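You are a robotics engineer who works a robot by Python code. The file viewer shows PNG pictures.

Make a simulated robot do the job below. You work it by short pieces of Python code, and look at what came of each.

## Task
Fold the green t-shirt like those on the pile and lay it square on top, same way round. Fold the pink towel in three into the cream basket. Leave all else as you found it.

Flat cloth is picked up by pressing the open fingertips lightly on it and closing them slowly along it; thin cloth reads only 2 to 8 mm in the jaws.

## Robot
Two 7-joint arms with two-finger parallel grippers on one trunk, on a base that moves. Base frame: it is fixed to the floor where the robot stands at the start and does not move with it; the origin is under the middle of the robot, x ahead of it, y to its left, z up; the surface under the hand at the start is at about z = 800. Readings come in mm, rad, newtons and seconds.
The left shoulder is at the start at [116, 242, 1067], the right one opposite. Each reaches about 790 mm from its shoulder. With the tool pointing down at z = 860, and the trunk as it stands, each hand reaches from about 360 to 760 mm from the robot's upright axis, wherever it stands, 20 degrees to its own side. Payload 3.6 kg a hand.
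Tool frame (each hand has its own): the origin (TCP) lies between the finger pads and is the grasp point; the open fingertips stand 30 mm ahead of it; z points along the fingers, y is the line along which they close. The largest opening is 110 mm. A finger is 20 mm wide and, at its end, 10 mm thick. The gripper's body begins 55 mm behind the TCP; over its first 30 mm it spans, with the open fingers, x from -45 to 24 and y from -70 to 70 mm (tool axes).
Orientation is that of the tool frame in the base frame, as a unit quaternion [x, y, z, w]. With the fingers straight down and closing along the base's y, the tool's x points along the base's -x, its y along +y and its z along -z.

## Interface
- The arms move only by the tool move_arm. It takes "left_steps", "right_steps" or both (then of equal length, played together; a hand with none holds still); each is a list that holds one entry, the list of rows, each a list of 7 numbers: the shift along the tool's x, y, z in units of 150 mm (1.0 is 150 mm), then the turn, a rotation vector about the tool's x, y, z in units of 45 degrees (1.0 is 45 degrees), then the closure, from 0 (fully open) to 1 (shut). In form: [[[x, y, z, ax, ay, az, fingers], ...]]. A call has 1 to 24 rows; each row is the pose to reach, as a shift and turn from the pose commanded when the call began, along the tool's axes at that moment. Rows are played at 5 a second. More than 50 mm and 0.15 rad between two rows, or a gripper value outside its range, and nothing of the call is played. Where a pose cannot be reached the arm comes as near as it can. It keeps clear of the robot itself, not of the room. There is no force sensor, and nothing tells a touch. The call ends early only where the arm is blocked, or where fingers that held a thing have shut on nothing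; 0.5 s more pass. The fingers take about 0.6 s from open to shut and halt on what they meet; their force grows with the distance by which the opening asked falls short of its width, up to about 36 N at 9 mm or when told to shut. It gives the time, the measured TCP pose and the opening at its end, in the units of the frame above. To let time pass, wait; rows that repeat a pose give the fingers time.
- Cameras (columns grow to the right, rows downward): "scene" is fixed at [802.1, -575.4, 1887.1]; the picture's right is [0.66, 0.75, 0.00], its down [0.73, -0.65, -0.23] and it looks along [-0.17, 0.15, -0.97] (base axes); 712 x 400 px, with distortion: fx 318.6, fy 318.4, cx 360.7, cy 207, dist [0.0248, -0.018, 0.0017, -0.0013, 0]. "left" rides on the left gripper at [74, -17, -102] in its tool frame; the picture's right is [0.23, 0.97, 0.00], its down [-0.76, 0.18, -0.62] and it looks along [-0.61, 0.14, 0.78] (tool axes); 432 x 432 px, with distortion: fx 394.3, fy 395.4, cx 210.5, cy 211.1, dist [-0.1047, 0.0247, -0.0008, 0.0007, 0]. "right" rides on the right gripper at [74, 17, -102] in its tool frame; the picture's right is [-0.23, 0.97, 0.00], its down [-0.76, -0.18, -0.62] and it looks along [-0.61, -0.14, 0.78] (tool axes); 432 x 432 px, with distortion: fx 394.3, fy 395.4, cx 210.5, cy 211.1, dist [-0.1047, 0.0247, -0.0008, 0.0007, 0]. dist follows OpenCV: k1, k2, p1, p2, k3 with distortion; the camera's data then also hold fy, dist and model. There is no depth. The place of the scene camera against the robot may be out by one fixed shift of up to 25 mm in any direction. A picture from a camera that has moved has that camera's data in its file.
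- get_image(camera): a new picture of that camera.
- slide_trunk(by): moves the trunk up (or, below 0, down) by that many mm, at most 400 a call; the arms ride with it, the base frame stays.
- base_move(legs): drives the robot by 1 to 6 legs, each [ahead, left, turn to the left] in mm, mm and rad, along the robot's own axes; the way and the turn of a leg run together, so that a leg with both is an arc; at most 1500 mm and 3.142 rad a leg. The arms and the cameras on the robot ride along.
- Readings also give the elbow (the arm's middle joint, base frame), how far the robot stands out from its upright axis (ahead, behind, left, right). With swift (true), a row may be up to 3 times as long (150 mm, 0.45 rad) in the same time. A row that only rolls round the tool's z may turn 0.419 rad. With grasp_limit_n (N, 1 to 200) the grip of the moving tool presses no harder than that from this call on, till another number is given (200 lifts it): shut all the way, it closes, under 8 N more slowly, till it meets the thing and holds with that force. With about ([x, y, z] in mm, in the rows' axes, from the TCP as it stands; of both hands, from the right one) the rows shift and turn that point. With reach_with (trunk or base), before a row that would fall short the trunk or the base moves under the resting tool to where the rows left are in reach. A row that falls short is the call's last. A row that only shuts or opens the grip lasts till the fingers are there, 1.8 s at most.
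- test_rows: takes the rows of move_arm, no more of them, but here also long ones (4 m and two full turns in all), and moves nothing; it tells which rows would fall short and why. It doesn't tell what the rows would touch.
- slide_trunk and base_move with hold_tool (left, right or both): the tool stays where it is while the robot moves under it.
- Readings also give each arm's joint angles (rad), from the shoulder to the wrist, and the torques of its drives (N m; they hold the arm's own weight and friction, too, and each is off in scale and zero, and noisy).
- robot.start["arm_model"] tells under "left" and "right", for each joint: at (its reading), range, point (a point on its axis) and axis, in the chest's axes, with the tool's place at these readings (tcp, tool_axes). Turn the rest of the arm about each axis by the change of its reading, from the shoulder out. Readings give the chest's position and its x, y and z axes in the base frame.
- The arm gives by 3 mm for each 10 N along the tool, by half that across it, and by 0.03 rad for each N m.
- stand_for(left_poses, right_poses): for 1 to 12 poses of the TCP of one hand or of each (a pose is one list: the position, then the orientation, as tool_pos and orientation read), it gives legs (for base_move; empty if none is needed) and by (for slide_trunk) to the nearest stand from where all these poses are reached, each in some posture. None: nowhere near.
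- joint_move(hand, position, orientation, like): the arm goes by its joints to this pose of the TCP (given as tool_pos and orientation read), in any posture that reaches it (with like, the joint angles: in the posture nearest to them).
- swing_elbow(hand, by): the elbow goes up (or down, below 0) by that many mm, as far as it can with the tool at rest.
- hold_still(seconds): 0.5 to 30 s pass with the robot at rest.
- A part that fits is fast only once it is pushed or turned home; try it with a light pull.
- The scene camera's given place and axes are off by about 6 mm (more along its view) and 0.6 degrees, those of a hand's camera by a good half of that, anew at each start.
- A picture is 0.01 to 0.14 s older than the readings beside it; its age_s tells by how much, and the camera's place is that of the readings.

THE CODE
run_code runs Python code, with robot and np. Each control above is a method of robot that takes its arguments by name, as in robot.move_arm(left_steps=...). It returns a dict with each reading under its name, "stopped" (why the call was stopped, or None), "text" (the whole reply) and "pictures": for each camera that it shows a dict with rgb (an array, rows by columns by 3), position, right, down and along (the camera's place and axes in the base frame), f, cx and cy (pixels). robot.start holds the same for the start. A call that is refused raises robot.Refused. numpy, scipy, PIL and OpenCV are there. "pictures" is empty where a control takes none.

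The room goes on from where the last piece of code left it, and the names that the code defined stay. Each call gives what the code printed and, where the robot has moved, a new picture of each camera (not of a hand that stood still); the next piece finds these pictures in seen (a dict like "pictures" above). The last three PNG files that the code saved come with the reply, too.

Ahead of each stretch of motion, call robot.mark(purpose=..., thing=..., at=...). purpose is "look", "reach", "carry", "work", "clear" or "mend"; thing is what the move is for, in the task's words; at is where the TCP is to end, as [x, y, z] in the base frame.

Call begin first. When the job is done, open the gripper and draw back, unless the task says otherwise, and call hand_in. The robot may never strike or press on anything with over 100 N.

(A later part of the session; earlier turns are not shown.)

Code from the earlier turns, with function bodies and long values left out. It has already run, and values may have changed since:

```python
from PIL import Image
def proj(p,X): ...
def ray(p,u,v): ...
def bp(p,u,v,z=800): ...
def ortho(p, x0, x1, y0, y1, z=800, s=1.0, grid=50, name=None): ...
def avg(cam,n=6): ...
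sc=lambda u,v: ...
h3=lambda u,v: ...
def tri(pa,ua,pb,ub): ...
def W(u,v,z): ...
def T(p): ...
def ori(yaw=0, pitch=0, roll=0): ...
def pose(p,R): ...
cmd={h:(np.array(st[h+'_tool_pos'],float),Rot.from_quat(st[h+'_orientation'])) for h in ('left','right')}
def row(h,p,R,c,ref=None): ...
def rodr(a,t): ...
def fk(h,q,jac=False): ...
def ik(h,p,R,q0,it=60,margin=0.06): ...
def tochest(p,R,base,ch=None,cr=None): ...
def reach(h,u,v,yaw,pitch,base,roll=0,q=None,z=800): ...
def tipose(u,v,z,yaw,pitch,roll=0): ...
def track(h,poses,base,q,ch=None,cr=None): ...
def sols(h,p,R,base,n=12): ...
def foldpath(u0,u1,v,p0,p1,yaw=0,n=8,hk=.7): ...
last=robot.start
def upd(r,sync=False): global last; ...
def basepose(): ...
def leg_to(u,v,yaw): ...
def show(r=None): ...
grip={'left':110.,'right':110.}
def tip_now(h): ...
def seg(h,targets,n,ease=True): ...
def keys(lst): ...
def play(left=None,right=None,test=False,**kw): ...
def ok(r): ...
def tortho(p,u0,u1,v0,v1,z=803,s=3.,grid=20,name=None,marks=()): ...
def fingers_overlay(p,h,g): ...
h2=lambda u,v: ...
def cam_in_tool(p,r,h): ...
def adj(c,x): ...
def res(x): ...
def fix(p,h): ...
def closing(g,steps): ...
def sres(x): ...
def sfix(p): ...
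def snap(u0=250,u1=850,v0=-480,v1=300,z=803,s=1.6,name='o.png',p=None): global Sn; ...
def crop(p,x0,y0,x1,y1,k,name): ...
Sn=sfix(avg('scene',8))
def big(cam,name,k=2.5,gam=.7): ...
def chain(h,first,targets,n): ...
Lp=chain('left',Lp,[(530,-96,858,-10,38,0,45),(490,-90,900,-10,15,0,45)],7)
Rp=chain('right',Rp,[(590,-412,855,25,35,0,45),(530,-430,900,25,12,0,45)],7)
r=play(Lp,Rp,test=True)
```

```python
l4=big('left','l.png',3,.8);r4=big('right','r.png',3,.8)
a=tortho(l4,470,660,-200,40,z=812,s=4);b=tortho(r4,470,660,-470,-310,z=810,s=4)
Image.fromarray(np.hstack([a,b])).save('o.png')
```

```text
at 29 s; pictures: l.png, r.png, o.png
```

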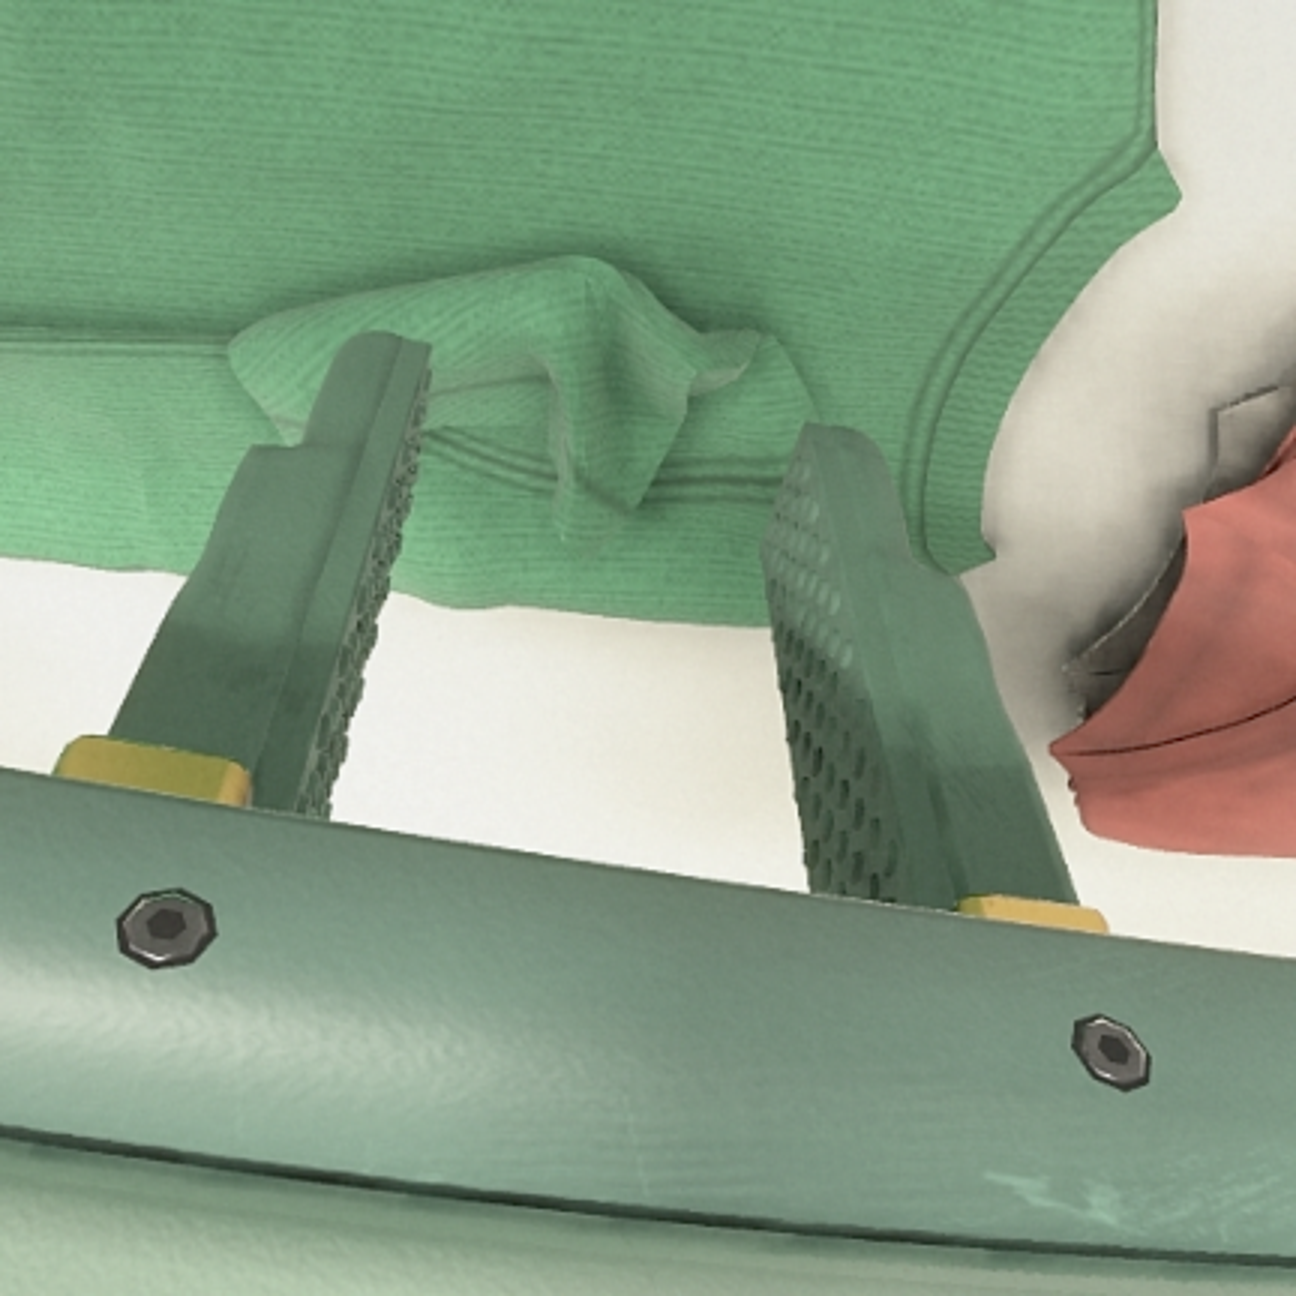

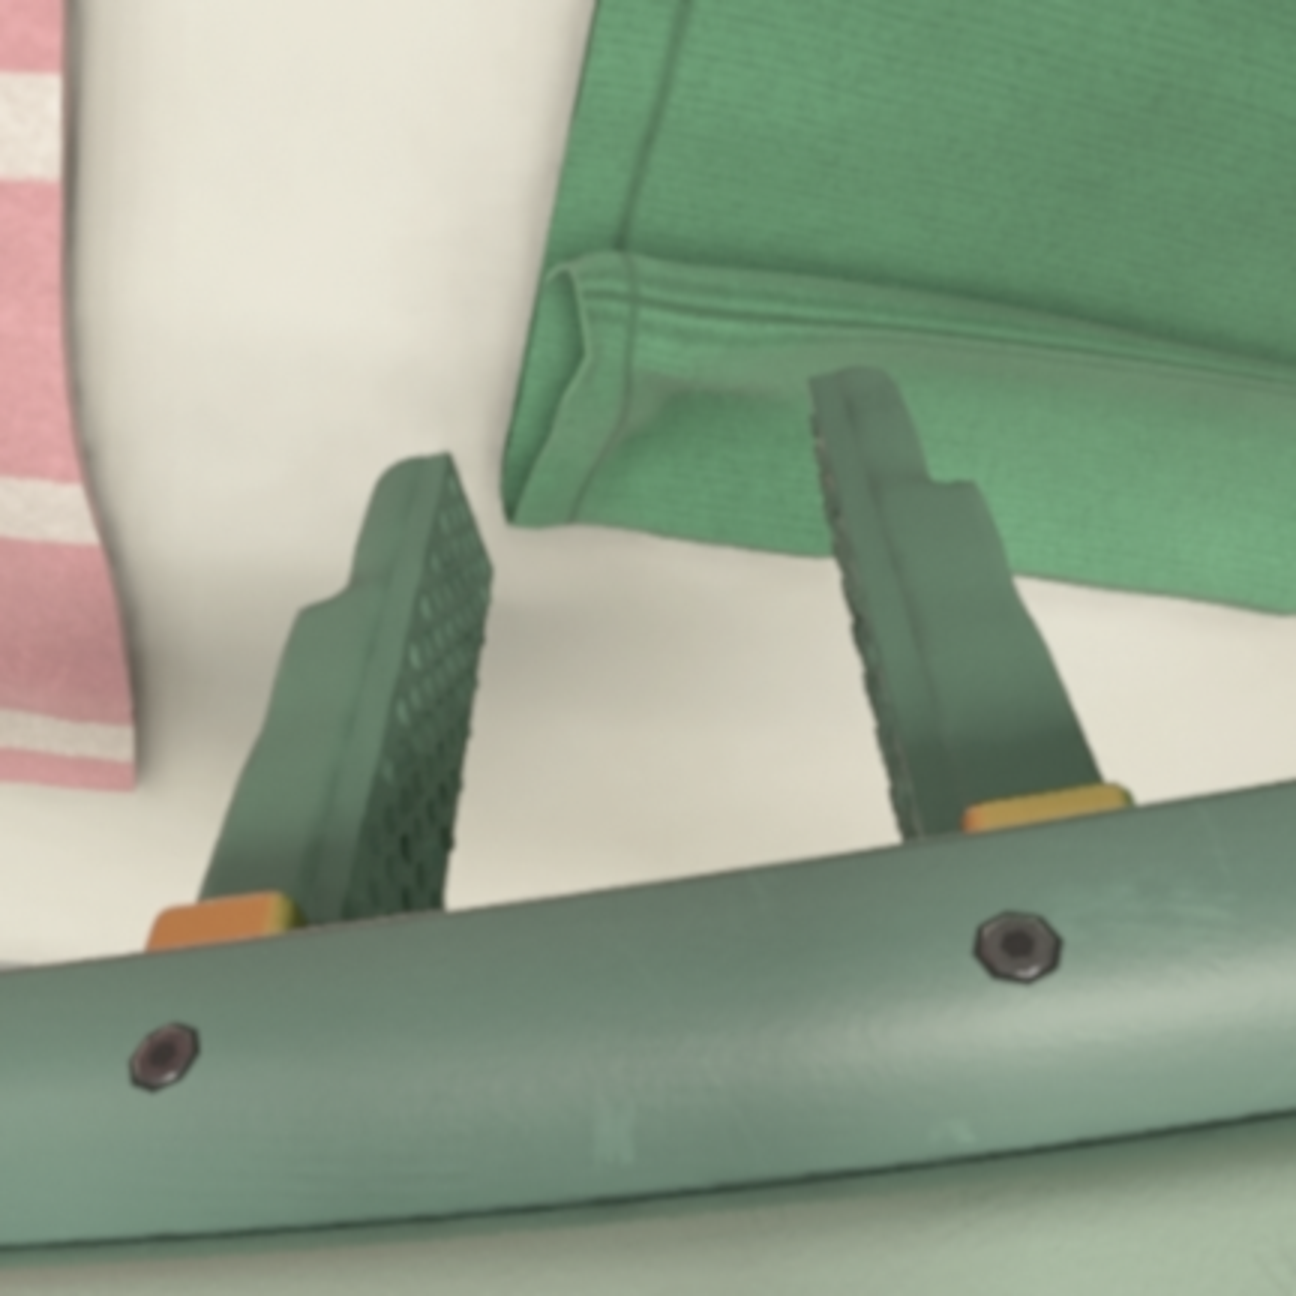

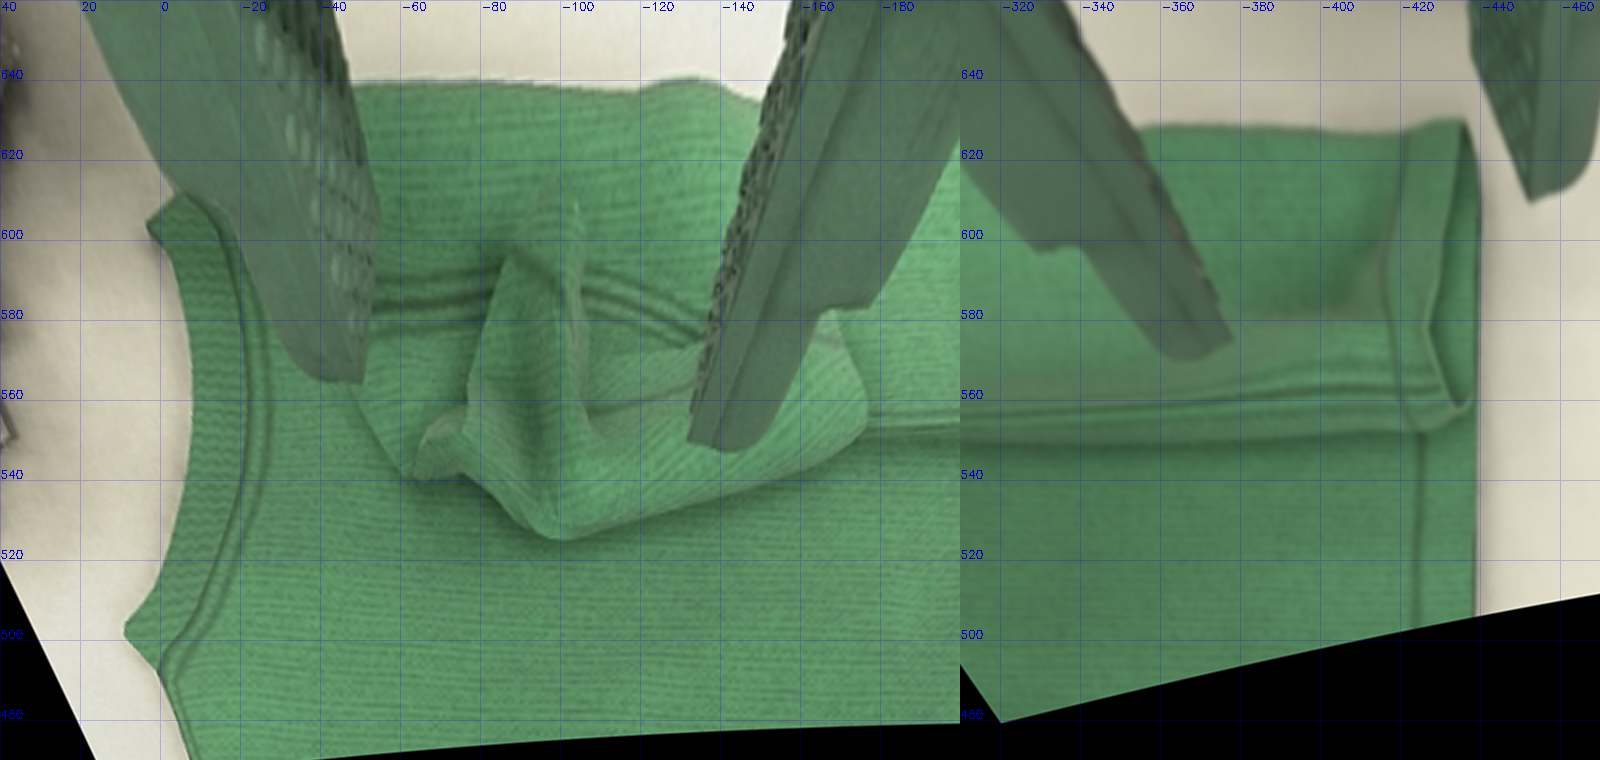

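```python
robot.mark(purpose='mend',thing='green t-shirt (flatten far sleeve)',at=list(W(470,-105,845)))
Lp=seg('left',[(570,-102,878,0,-5,0,24),(614,-104,845,0,-15,0,16),(610,-104,823,0,-18,0,16)],8)
Lp=chain('left',Lp,[(592,-104,816,0,-18,0,16),(560,-104,814,0,-18,0,16),(510,-104,814,0,-14,0,16),(470,-102,818,0,-10,0,16),(430,-98,870,0,-3,0,38)],14)
r=play(Lp,test=True)
if 'every row' in r['text']:
    play(Lp); show(); snap(); crop(Sn,360,60,490,205,8,'s.png')
```

```text
TEST every row is in reach
left tip [429.81 -98.27 870.34] err [-0.26 -0.29  0.34] w 37.8 q [1.847, 1.08, -1.497, 2.192, 2.342, -2.026, 1.934] tq [11.28, -0.17, 6.74, 0.11, 0.07, -0.06, -0.1]
right tip [ 529.87 -429.79  899.86] err [-0.14  0.19 -0.14] w 44.4 q [2.133, 0.4, -1.81, 1.635, -1.873, 1.503, -2.939] tq [12.28, 0.24, 8.17, -1.37, -0.14, -0.15, 0.11]
base [ -32.32 -292.31   -8.27] chest [  63.39 -306.44 1073.2 ] t 33.5
at 34 s; pictures: scene, left, o.png, s.png
```

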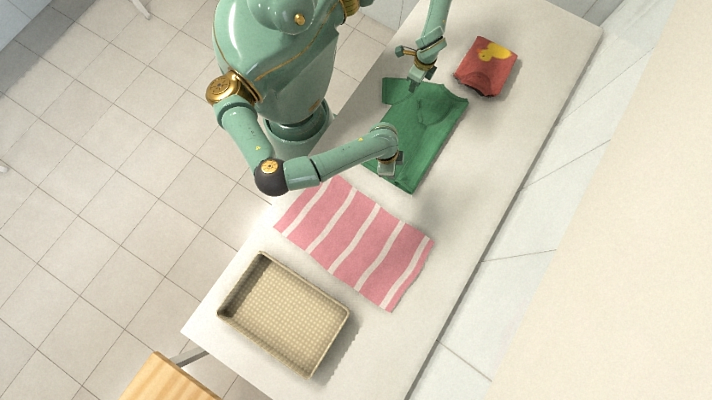

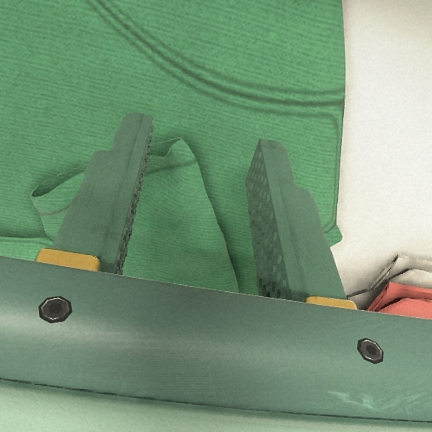

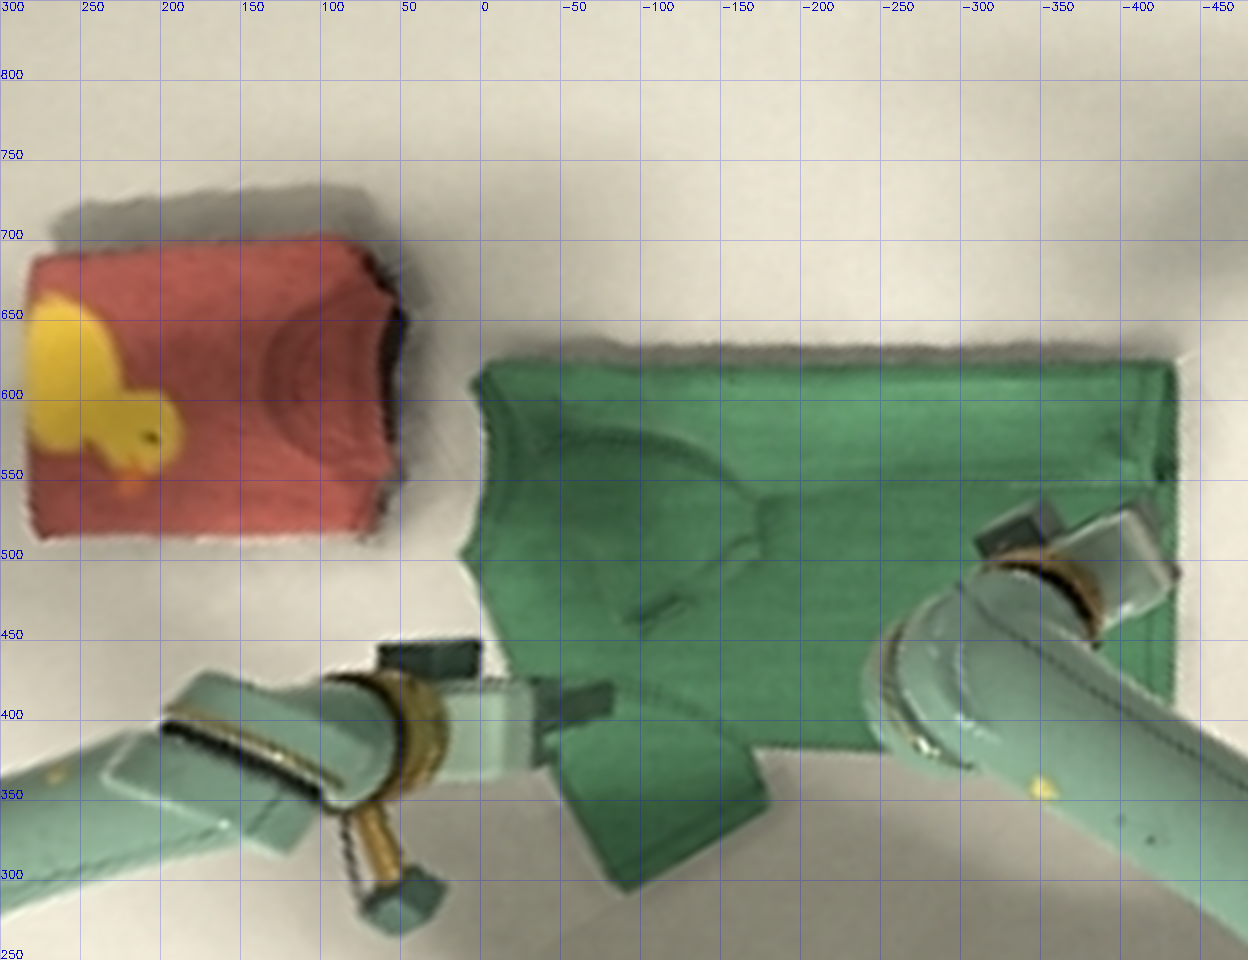

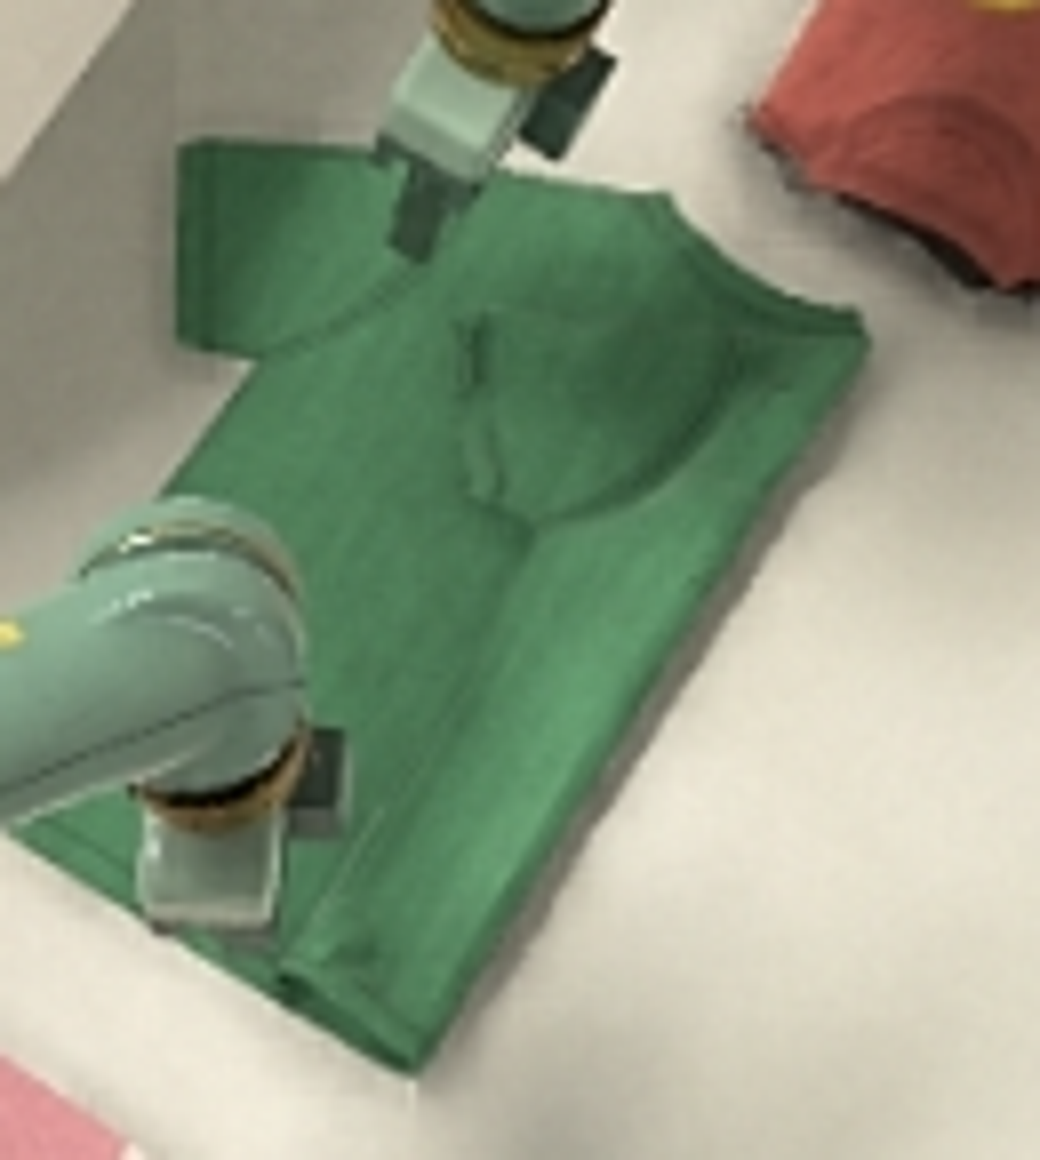

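```python
robot.mark(purpose='reach',thing='green t-shirt (near sleeve and hem corner)',at=list(W(305,-97,830)))
r=upd(robot.base_move(legs=[leg_to(-185,-292,-8.27)]),True); show()
l5=fix(r['pictures']['left'],'left') if 'left' in r['pictures'] else fix(avg('left',1),'left')
r5=fix(r['pictures']['right'],'right') if 'right' in r['pictures'] else fix(avg('right',1),'right')
a=tortho(l5,260,440,-190,-20,s=4);b=tortho(r5,330,510,-490,-320,s=4)
Image.fromarray(np.hstack([a,b])).save('h.png'); snap();
```

```text
left tip [279.9  -98.77 870.04] err [0. 0. 0.] w 37.8 q [1.847, 1.079, -1.497, 2.19, 2.342, -2.026, 1.934] tq [11.52, -0.37, 7.09, 0.28, 0.1, 0.01, -0.08]
right tip [ 379.38 -430.62  899.24] err [0. 0. 0.] w 44.4 q [2.133, 0.4, -1.81, 1.637, -1.873, 1.503, -2.939] tq [12.07, 0.28, 8.46, -1.75, -0.01, -0.07, 0.06]
base [-181.69 -291.51   -8.32] chest [ -86.58 -306.3  1073.  ] t 35.4
at 35 s; pictures: scene, right, left, h.png, o.png
```

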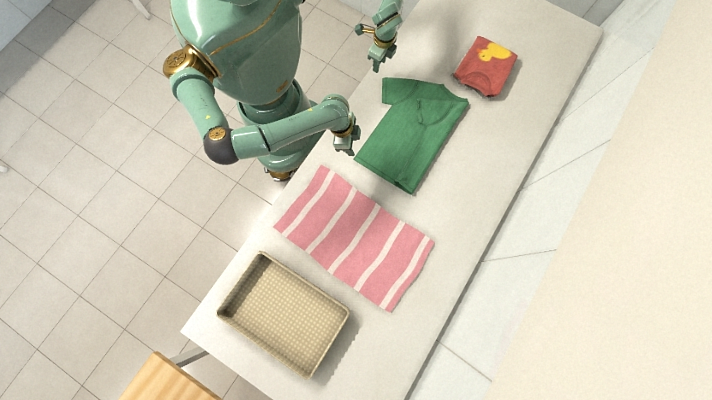

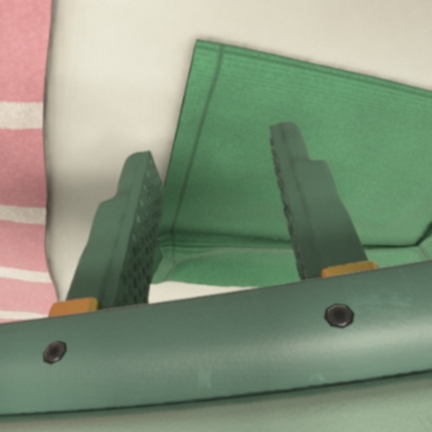

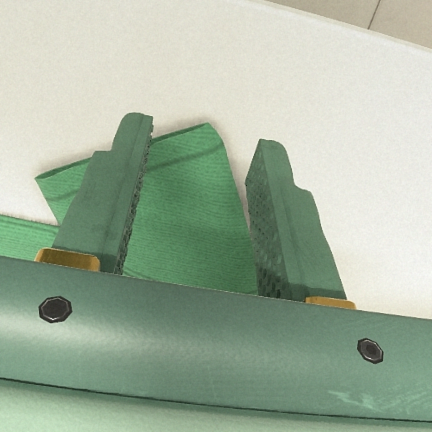

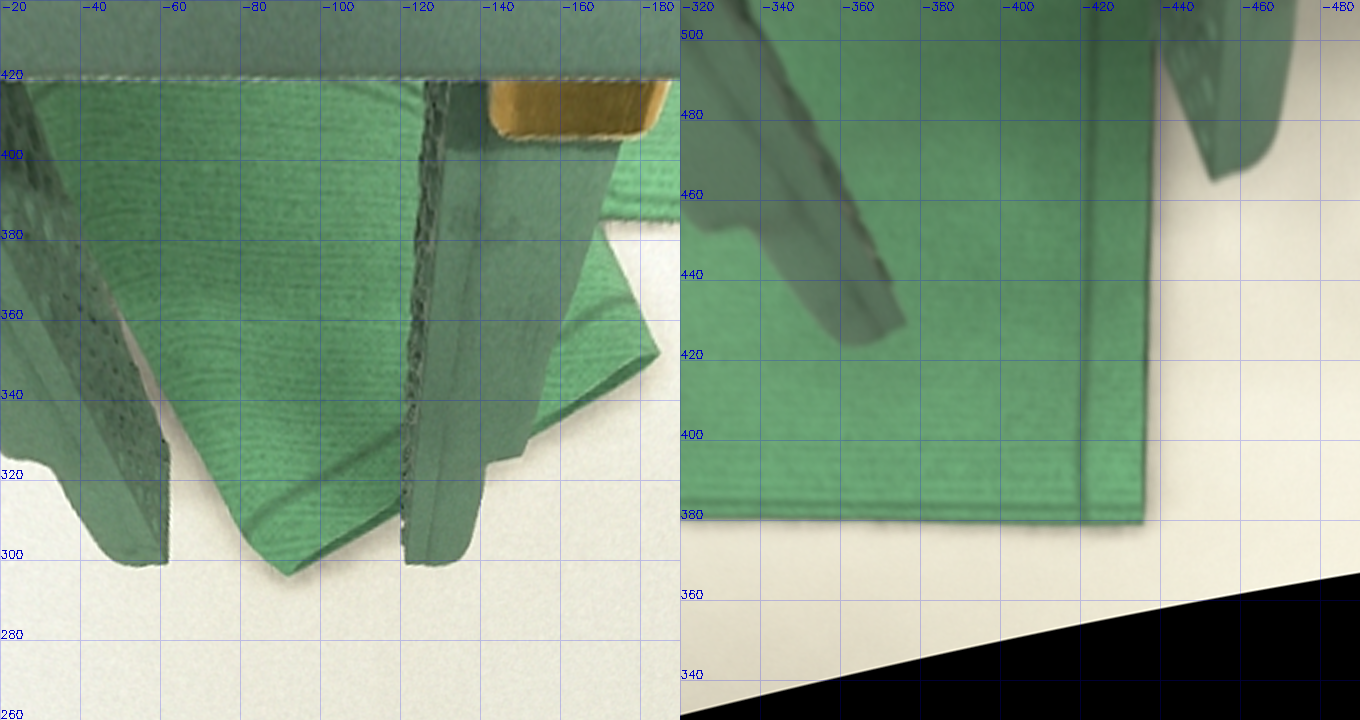

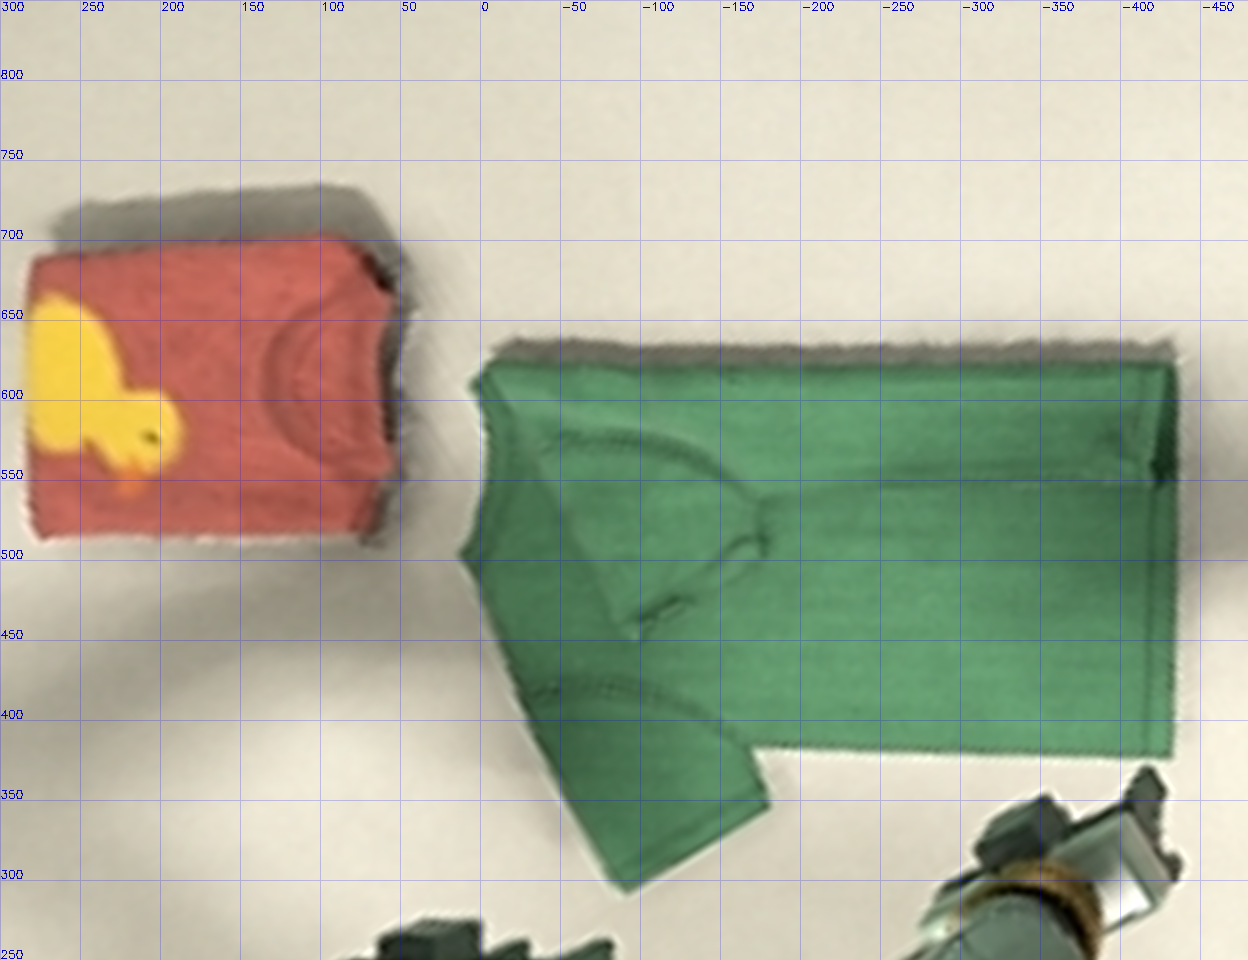

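```python
def edgepose(u,v,z,yaw,pitch,g):
    # pose whose lowest fingertip edge is at (u,v,z)
    R=ori(yaw,pitch); sx=10*np.sign(pitch)
    c=T(W(u,v,z)-R.apply([sx,0,0])); return [c[0],c[1],c[2],yaw,pitch,0,g]
gl=edgepose(322,-98.5,801.5,-13,40,38); gr=edgepose(398.5,-414.5,800.5,38,38,38)
Lp=seg('left',[(gl[0]-12,gl[1]+2,838,-12,35,0,38),gl],10)
Rp=seg('right',[(gr[0]-8,gr[1]-6,840,37,34,0,38),gr],10)
r=play(Lp,Rp,test=True)
if 'every row' in r['text']:
    play(Lp,Rp); show()
```

```text
TEST left hand would fall short: row 7, 8, 9 (row 7: joint 4 at its end (1 is at the shoulder); short by 3.0 mm and 0.035 rad; another posture of the arm reaches the last pose; with reach_with the robot looks for a place from which the rows are in reach)
at 35 s; pictures: scene
```

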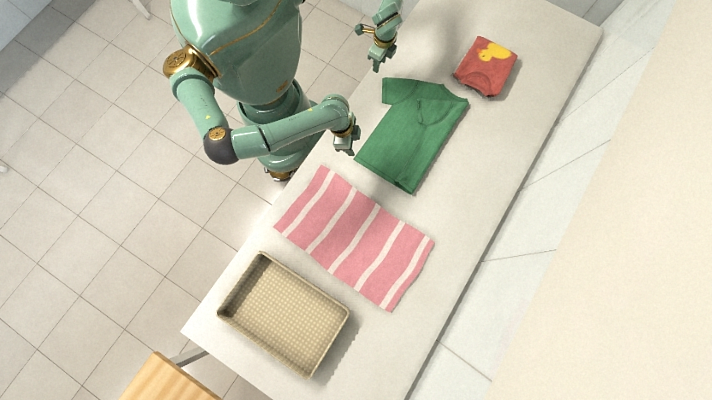

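```python
gl=edgepose(322,-98.5,801.5,-13,35,38)
Lp=seg('left',[(gl[0]-4,gl[1]+1,838,-12,27,0,38),gl],10)
r=play(Lp,Rp,test=True)
if 'every row' in r['text']:
    play(Lp,Rp); show()
```

```text
TEST every row is in reach
left tip [ 329.91 -100.24  808.75] err [-0.23  0.17  1.39] w 37.8 q [1.395, 1.272, -1.435, 2.473, 1.107, -1.478, 1.663] tq [6.74, 3.68, 4.87, 2.09, -0.14, 0.06, -0.14]
right tip [ 404.21 -409.81  807.39] err [-0.63 -0.06  0.7 ] w 38.4 q [1.794, 0.579, -1.791, 1.831, -2.325, 0.906, -2.704] tq [11.66, 0.64, 8.78, 0.48, -0.18, -0.46, 0.09]
base [-181.69 -291.51   -8.32] chest [ -87.39 -306.59 1073.4 ] t 37.9
at 38 s; pictures: scene, right, left
```

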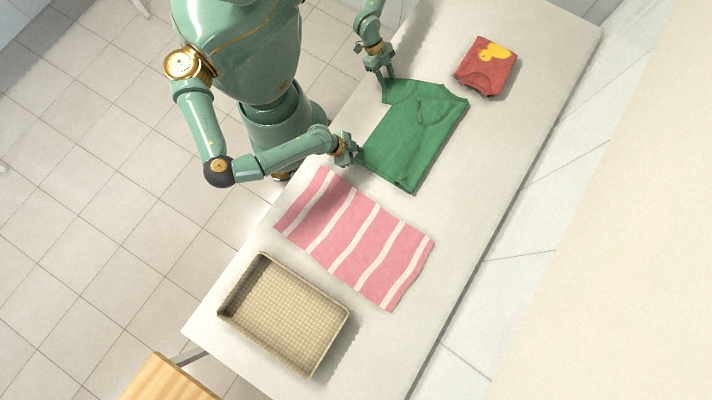

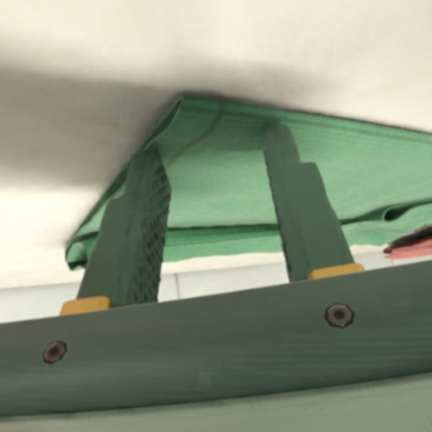

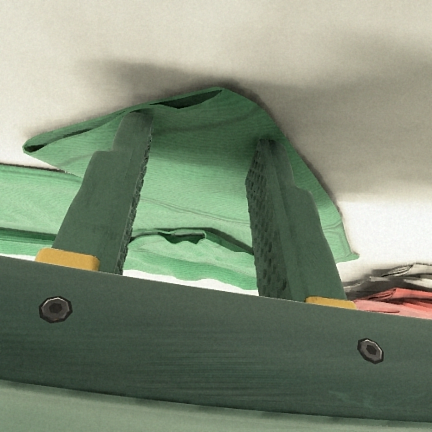

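```python
def closemove(g,d,dz,ws):
    out=[];w0=g[6]
    for w in ws:
        f=min(1,(w0-w)/(w0-3)); out.append([g[0]+d[0]*f,g[1]+d[1]*f,g[2]+dz]+list(g[3:6])+[w])
    return keys(out)
ws=[38,32,26,20,14,7,0,0]
play(closemove(gl,(9.7,-2.2),-1.5,ws),closemove(gr,(8.5,8.5),-1.3,ws)); show(); snap();
```

```text
left tip [ 338.65 -102.92  808.61] err [-1.15 -0.36  2.79] w 3.0 q [1.4, 1.248, -1.428, 2.44, 1.124, -1.484, 1.653] tq [6.72, 3.09, 4.24, 1.11, -0.1, 0.02, -0.08]
right tip [ 412.61 -401.46  806.41] err [-0.72 -0.26  1.  ] w 0.0 q [1.791, 0.543, -1.787, 1.784, -2.306, 0.901, -2.716] tq [12.29, -0.07, 8.89, 0.32, -0.18, -0.47, 0.05]
base [-181.69 -291.51   -8.32] chest [ -87.68 -306.51 1073.3 ] t 39.8
at 40 s; pictures: scene, right, left, o.png
```

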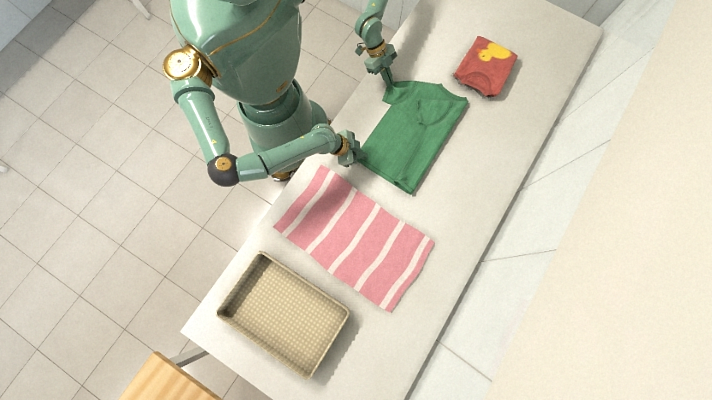

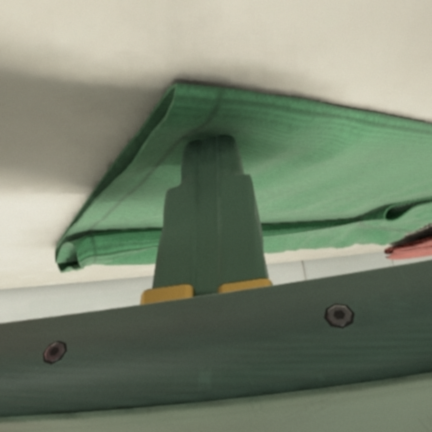

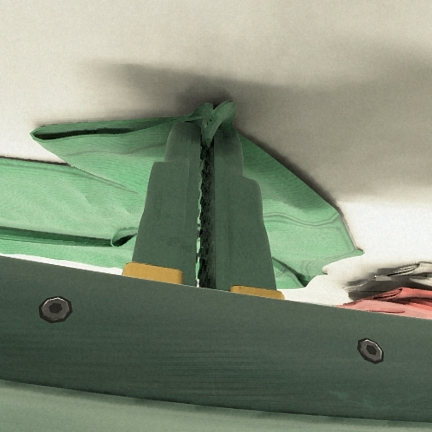

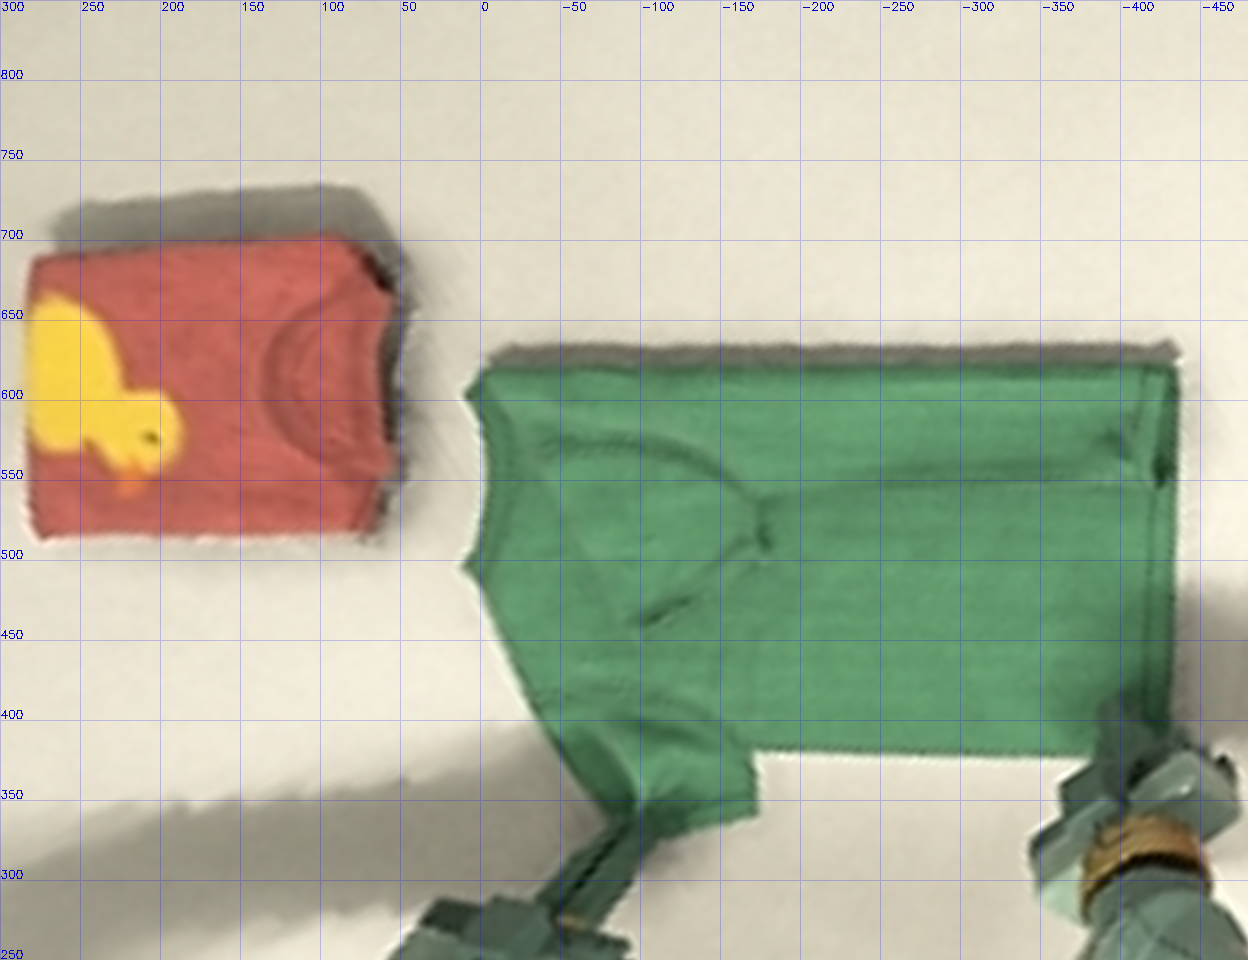

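```python
robot.mark(purpose='mend',thing='green t-shirt (near hem corner)',at=list(tipose(*gr[:6])[0]))
gr=edgepose(397,-415.5,797,38,38,38)
Rp=keys([[gr[0]+6,gr[1]+6,gr[2]+12,38,38,0,15],[gr[0]+2,gr[1]+2,gr[2]+13,38,38,0,38],[gr[0],gr[1],gr[2]+7,38,38,0,38],gr])
play(None,Rp); show()
```

```text
left tip [ 338.75 -102.95  808.71] err [-1.05 -0.38  2.89] w 3.0 q [1.4, 1.248, -1.428, 2.438, 1.122, -1.482, 1.653] tq [6.37, 2.77, 4.36, 1.15, -0.09, -0.03, -0.08]
right tip [ 402.36 -410.38  804.51] err [-0.97  0.32  1.3 ] w 38.1 q [1.789, 0.583, -1.794, 1.836, -2.332, 0.901, -2.698] tq [11.35, 0.34, 7.65, 0.47, -0.02, -0.23, 0.03]
base [-181.69 -291.51   -8.32] chest [ -87.9  -306.55 1073.4 ] t 41.1
at 41 s; pictures: scene, right
```

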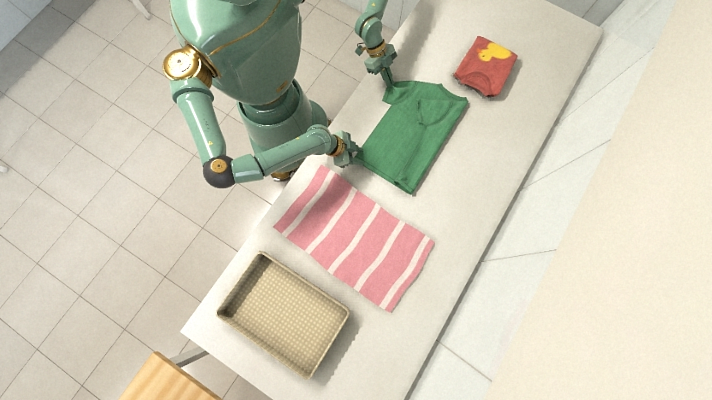

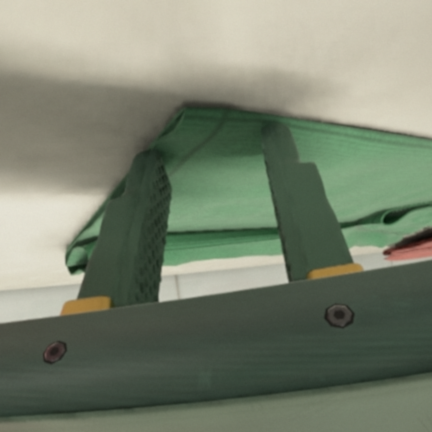

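```python
play(None,closemove(gr,(7,7),-2,ws)); show()
```

```text
left tip [ 338.76 -102.89  808.71] err [-1.05 -0.38  2.89] w 3.0 q [1.4, 1.246, -1.428, 2.438, 1.122, -1.482, 1.653] tq [6.67, 3.0, 4.2, 1.53, -0.04, -0.05, -0.05]
right tip [ 409.17 -403.9   804.08] err [-1.19 -0.09  2.9 ] w 2.1 q [1.787, 0.552, -1.792, 1.801, -2.325, 0.902, -2.702] tq [10.07, -0.2, 6.46, 0.34, -0.01, -0.04, 0.09]
base [-181.79 -291.48   -8.32] chest [ -88.02 -306.61 1073.3 ] t 42.8
at 43 s; pictures: scene, right
```

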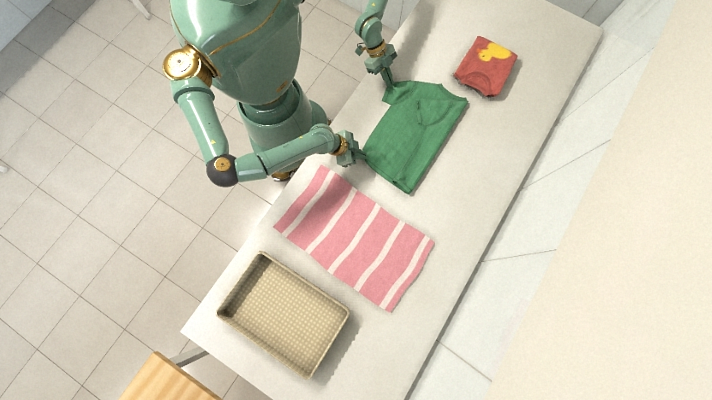

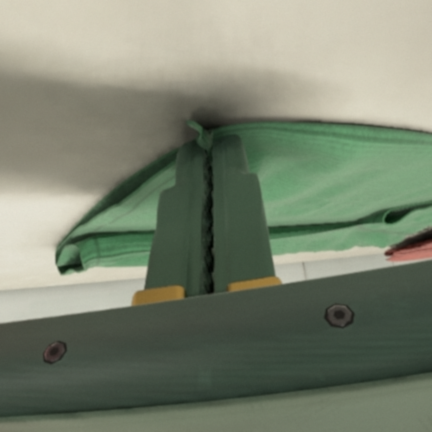

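```python
robot.mark(purpose='work',thing='green t-shirt (fold near side in)',at=list(W(550,-100,858)))
Lp=seg('left',[(348,-102,842,-11,24,0,0),(380,-100,880,-5,5,0,0)],8)
Rp=seg('right',[(416,-404,822,28,28,0,0),(436,-404,843,10,8,0,0)],8)
r=play(Lp,Rp,test=True)
if 'every row' in r['text']:
    play(Lp,Rp); show()
    if min(last['left_grip_width'],last['right_grip_width'])>1:
        upd(robot.base_move(legs=[leg_to(-85,-292,-8.3)],hold_tool='right'),True); show()
    snap()
```

```text
TEST every row is in reach
left tip [ 379.32 -100.95  880.52] err [-0.79 -1.04  0.51] w 3.0 q [1.806, 0.963, -1.422, 1.904, 2.183, -2.016, 1.66] tq [13.85, 0.15, 7.9, 0.08, -0.1, -0.1, -0.07]
right tip [ 435.62 -404.18  844.19] err [-0.38 -0.2   1.19] w 1.8 q [1.988, 0.154, -1.834, 1.216, -1.894, 1.536, -2.861] tq [13.83, 0.3, 7.2, -1.43, -0.01, 0.12, 0.11]
base [-181.79 -291.48   -8.32] chest [ -86.95 -306.51 1073.  ] t 44.9
left tip [ 474.37 -100.29  879.71] err [0. 0. 0.] w 3.0 q [1.806, 0.963, -1.422, 1.901, 2.185, -2.014, 1.655] tq [13.76, 0.19, 7.76, 0.29, -0.11, -0.02, -0.07]
right tip [ 434.06 -404.19  843.59] err [0. 0. 0.] w 1.8 q [2.04, 0.335, -1.831, 1.733, -1.981, 1.518, -2.51] tq [12.01, 0.52, 8.38, -1.29, 0.03, 0.13, 0.02]
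base [ -89.3  -292.93   -8.09] chest [   7.99 -306.27 1073.  ] t 47.5
at 48 s; pictures: scene, right, left, o.png
```

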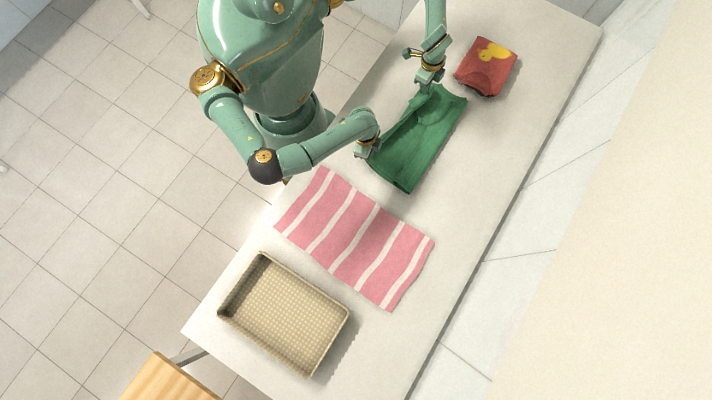

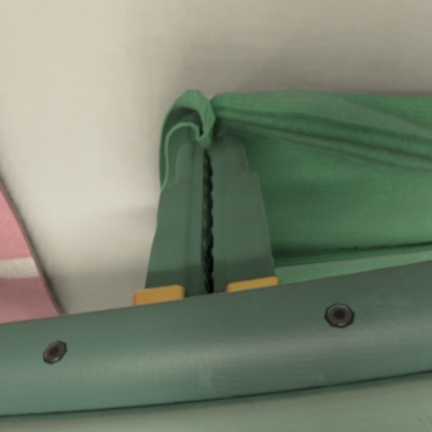

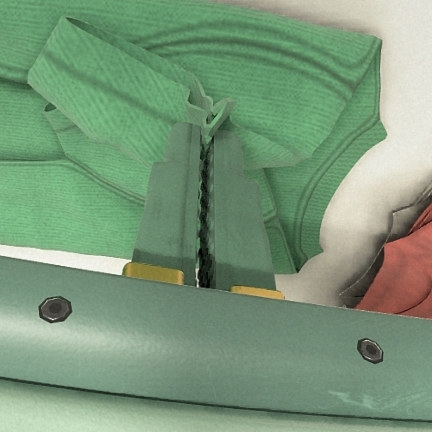

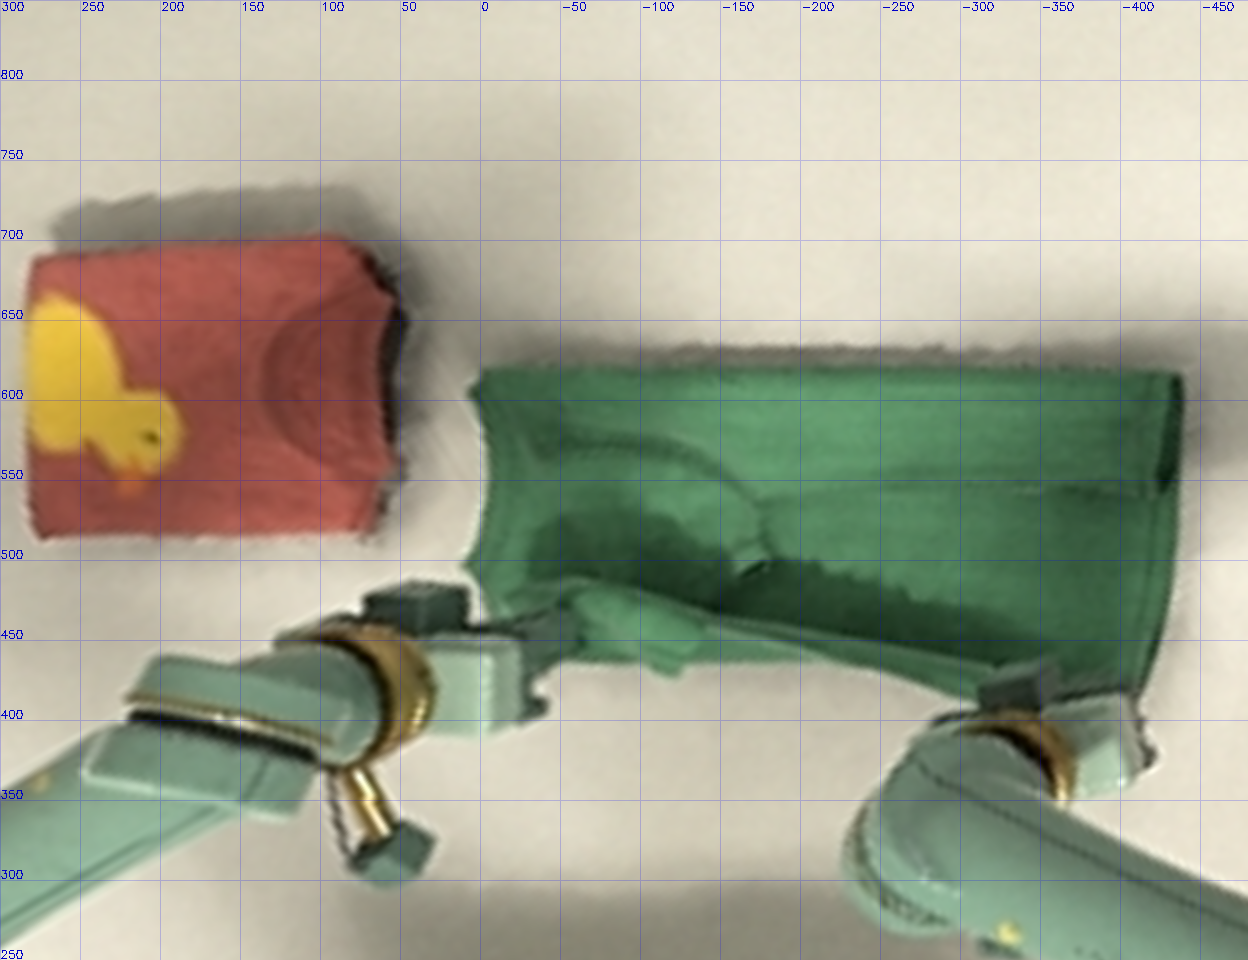

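```python
for pl in (-32,-28,-24):
    Lp=seg('left',[(505,-99,870,2,-12,0,0),(543,-97,834,10,pl,0,0)],9)
    Rp=seg('right',[(462,-408,846,-8,-14,0,0),(489,-411,830,-25,-34,0,0)],9)
    r=play(Lp,Rp,test=True)
    if 'every row' in r['text']:
        print(pl);play(Lp,Rp); show(); snap(); crop(Sn,360,60,490,205,8,'s.png'); break
```

```text
TEST right hand would fall short: row 7, 8, 9 (row 7: joint 7 at its end (1 is at the shoulder); short by 4.0 mm and 0.035 rad; the last pose is in reach with the trunk moved by -150.0 mm; with reach_with the robot looks for a place from which the rows are in reach)
TEST right hand would fall short: row 7, 8, 9 (row 7: joint 7 at its end (1 is at the shoulder); short by 4.0 mm and 0.035 rad; the last pose is in reach with the trunk moved by -150.0 mm; with reach_with the robot looks for a place from which the rows are in reach)
TEST right hand would fall short: row 7, 8, 9 (row 7: joint 7 at its end (1 is at the shoulder); short by 4.0 mm and 0.035 rad; the last pose is in reach with the trunk moved by -150.0 mm; with reach_with the robot looks for a place from which the rows are in reach)
at 48 s; pictures: scene
```

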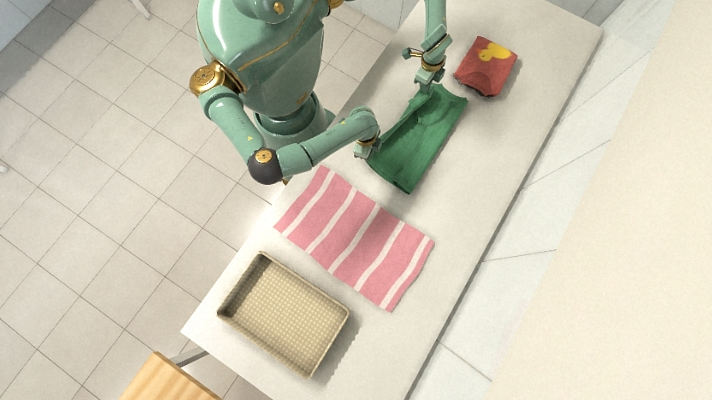

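```python
for yr,pr in ((-40,-30),(-40,-25),(-35,-20)):
    Lp=seg('left',[(505,-99,870,2,-12,0,0),(543,-97,834,10,-32,0,0)],10)
    Rp=seg('right',[(462,-408,846,yr*.45,pr*.35,0,0),(489,-411,830,yr,pr,0,0)],10)
    r=play(Lp,Rp,test=True)
    if 'every row' in r['text']:
        print(yr,pr);play(Lp,Rp); show(); snap(); crop(Sn,360,60,490,205,8,'s.png'); break
```

```text
TEST every row is in reach
-40 -30
left tip [541.96 -97.31 833.91] err [-1.12 -0.3  -0.04] w 3.0 q [1.735, 0.342, -1.44, 0.449, 2.866, -2.738, 1.644] tq [20.21, 1.02, 3.24, 1.29, 0.19, 0.06, -0.02]
right tip [ 488.12 -410.9   830.99] err [-0.97  0.06  1.02] w 1.8 q [1.841, 0.061, -1.817, 0.679, -1.562, 1.998, -2.665] tq [14.98, 0.13, 5.31, -0.86, 0.48, 0.55, 0.08]
base [ -89.62 -292.95   -8.09] chest [   7.18 -306.55 1073.  ] t 50.9
at 51 s; pictures: scene, right, left, o.png, s.png
```

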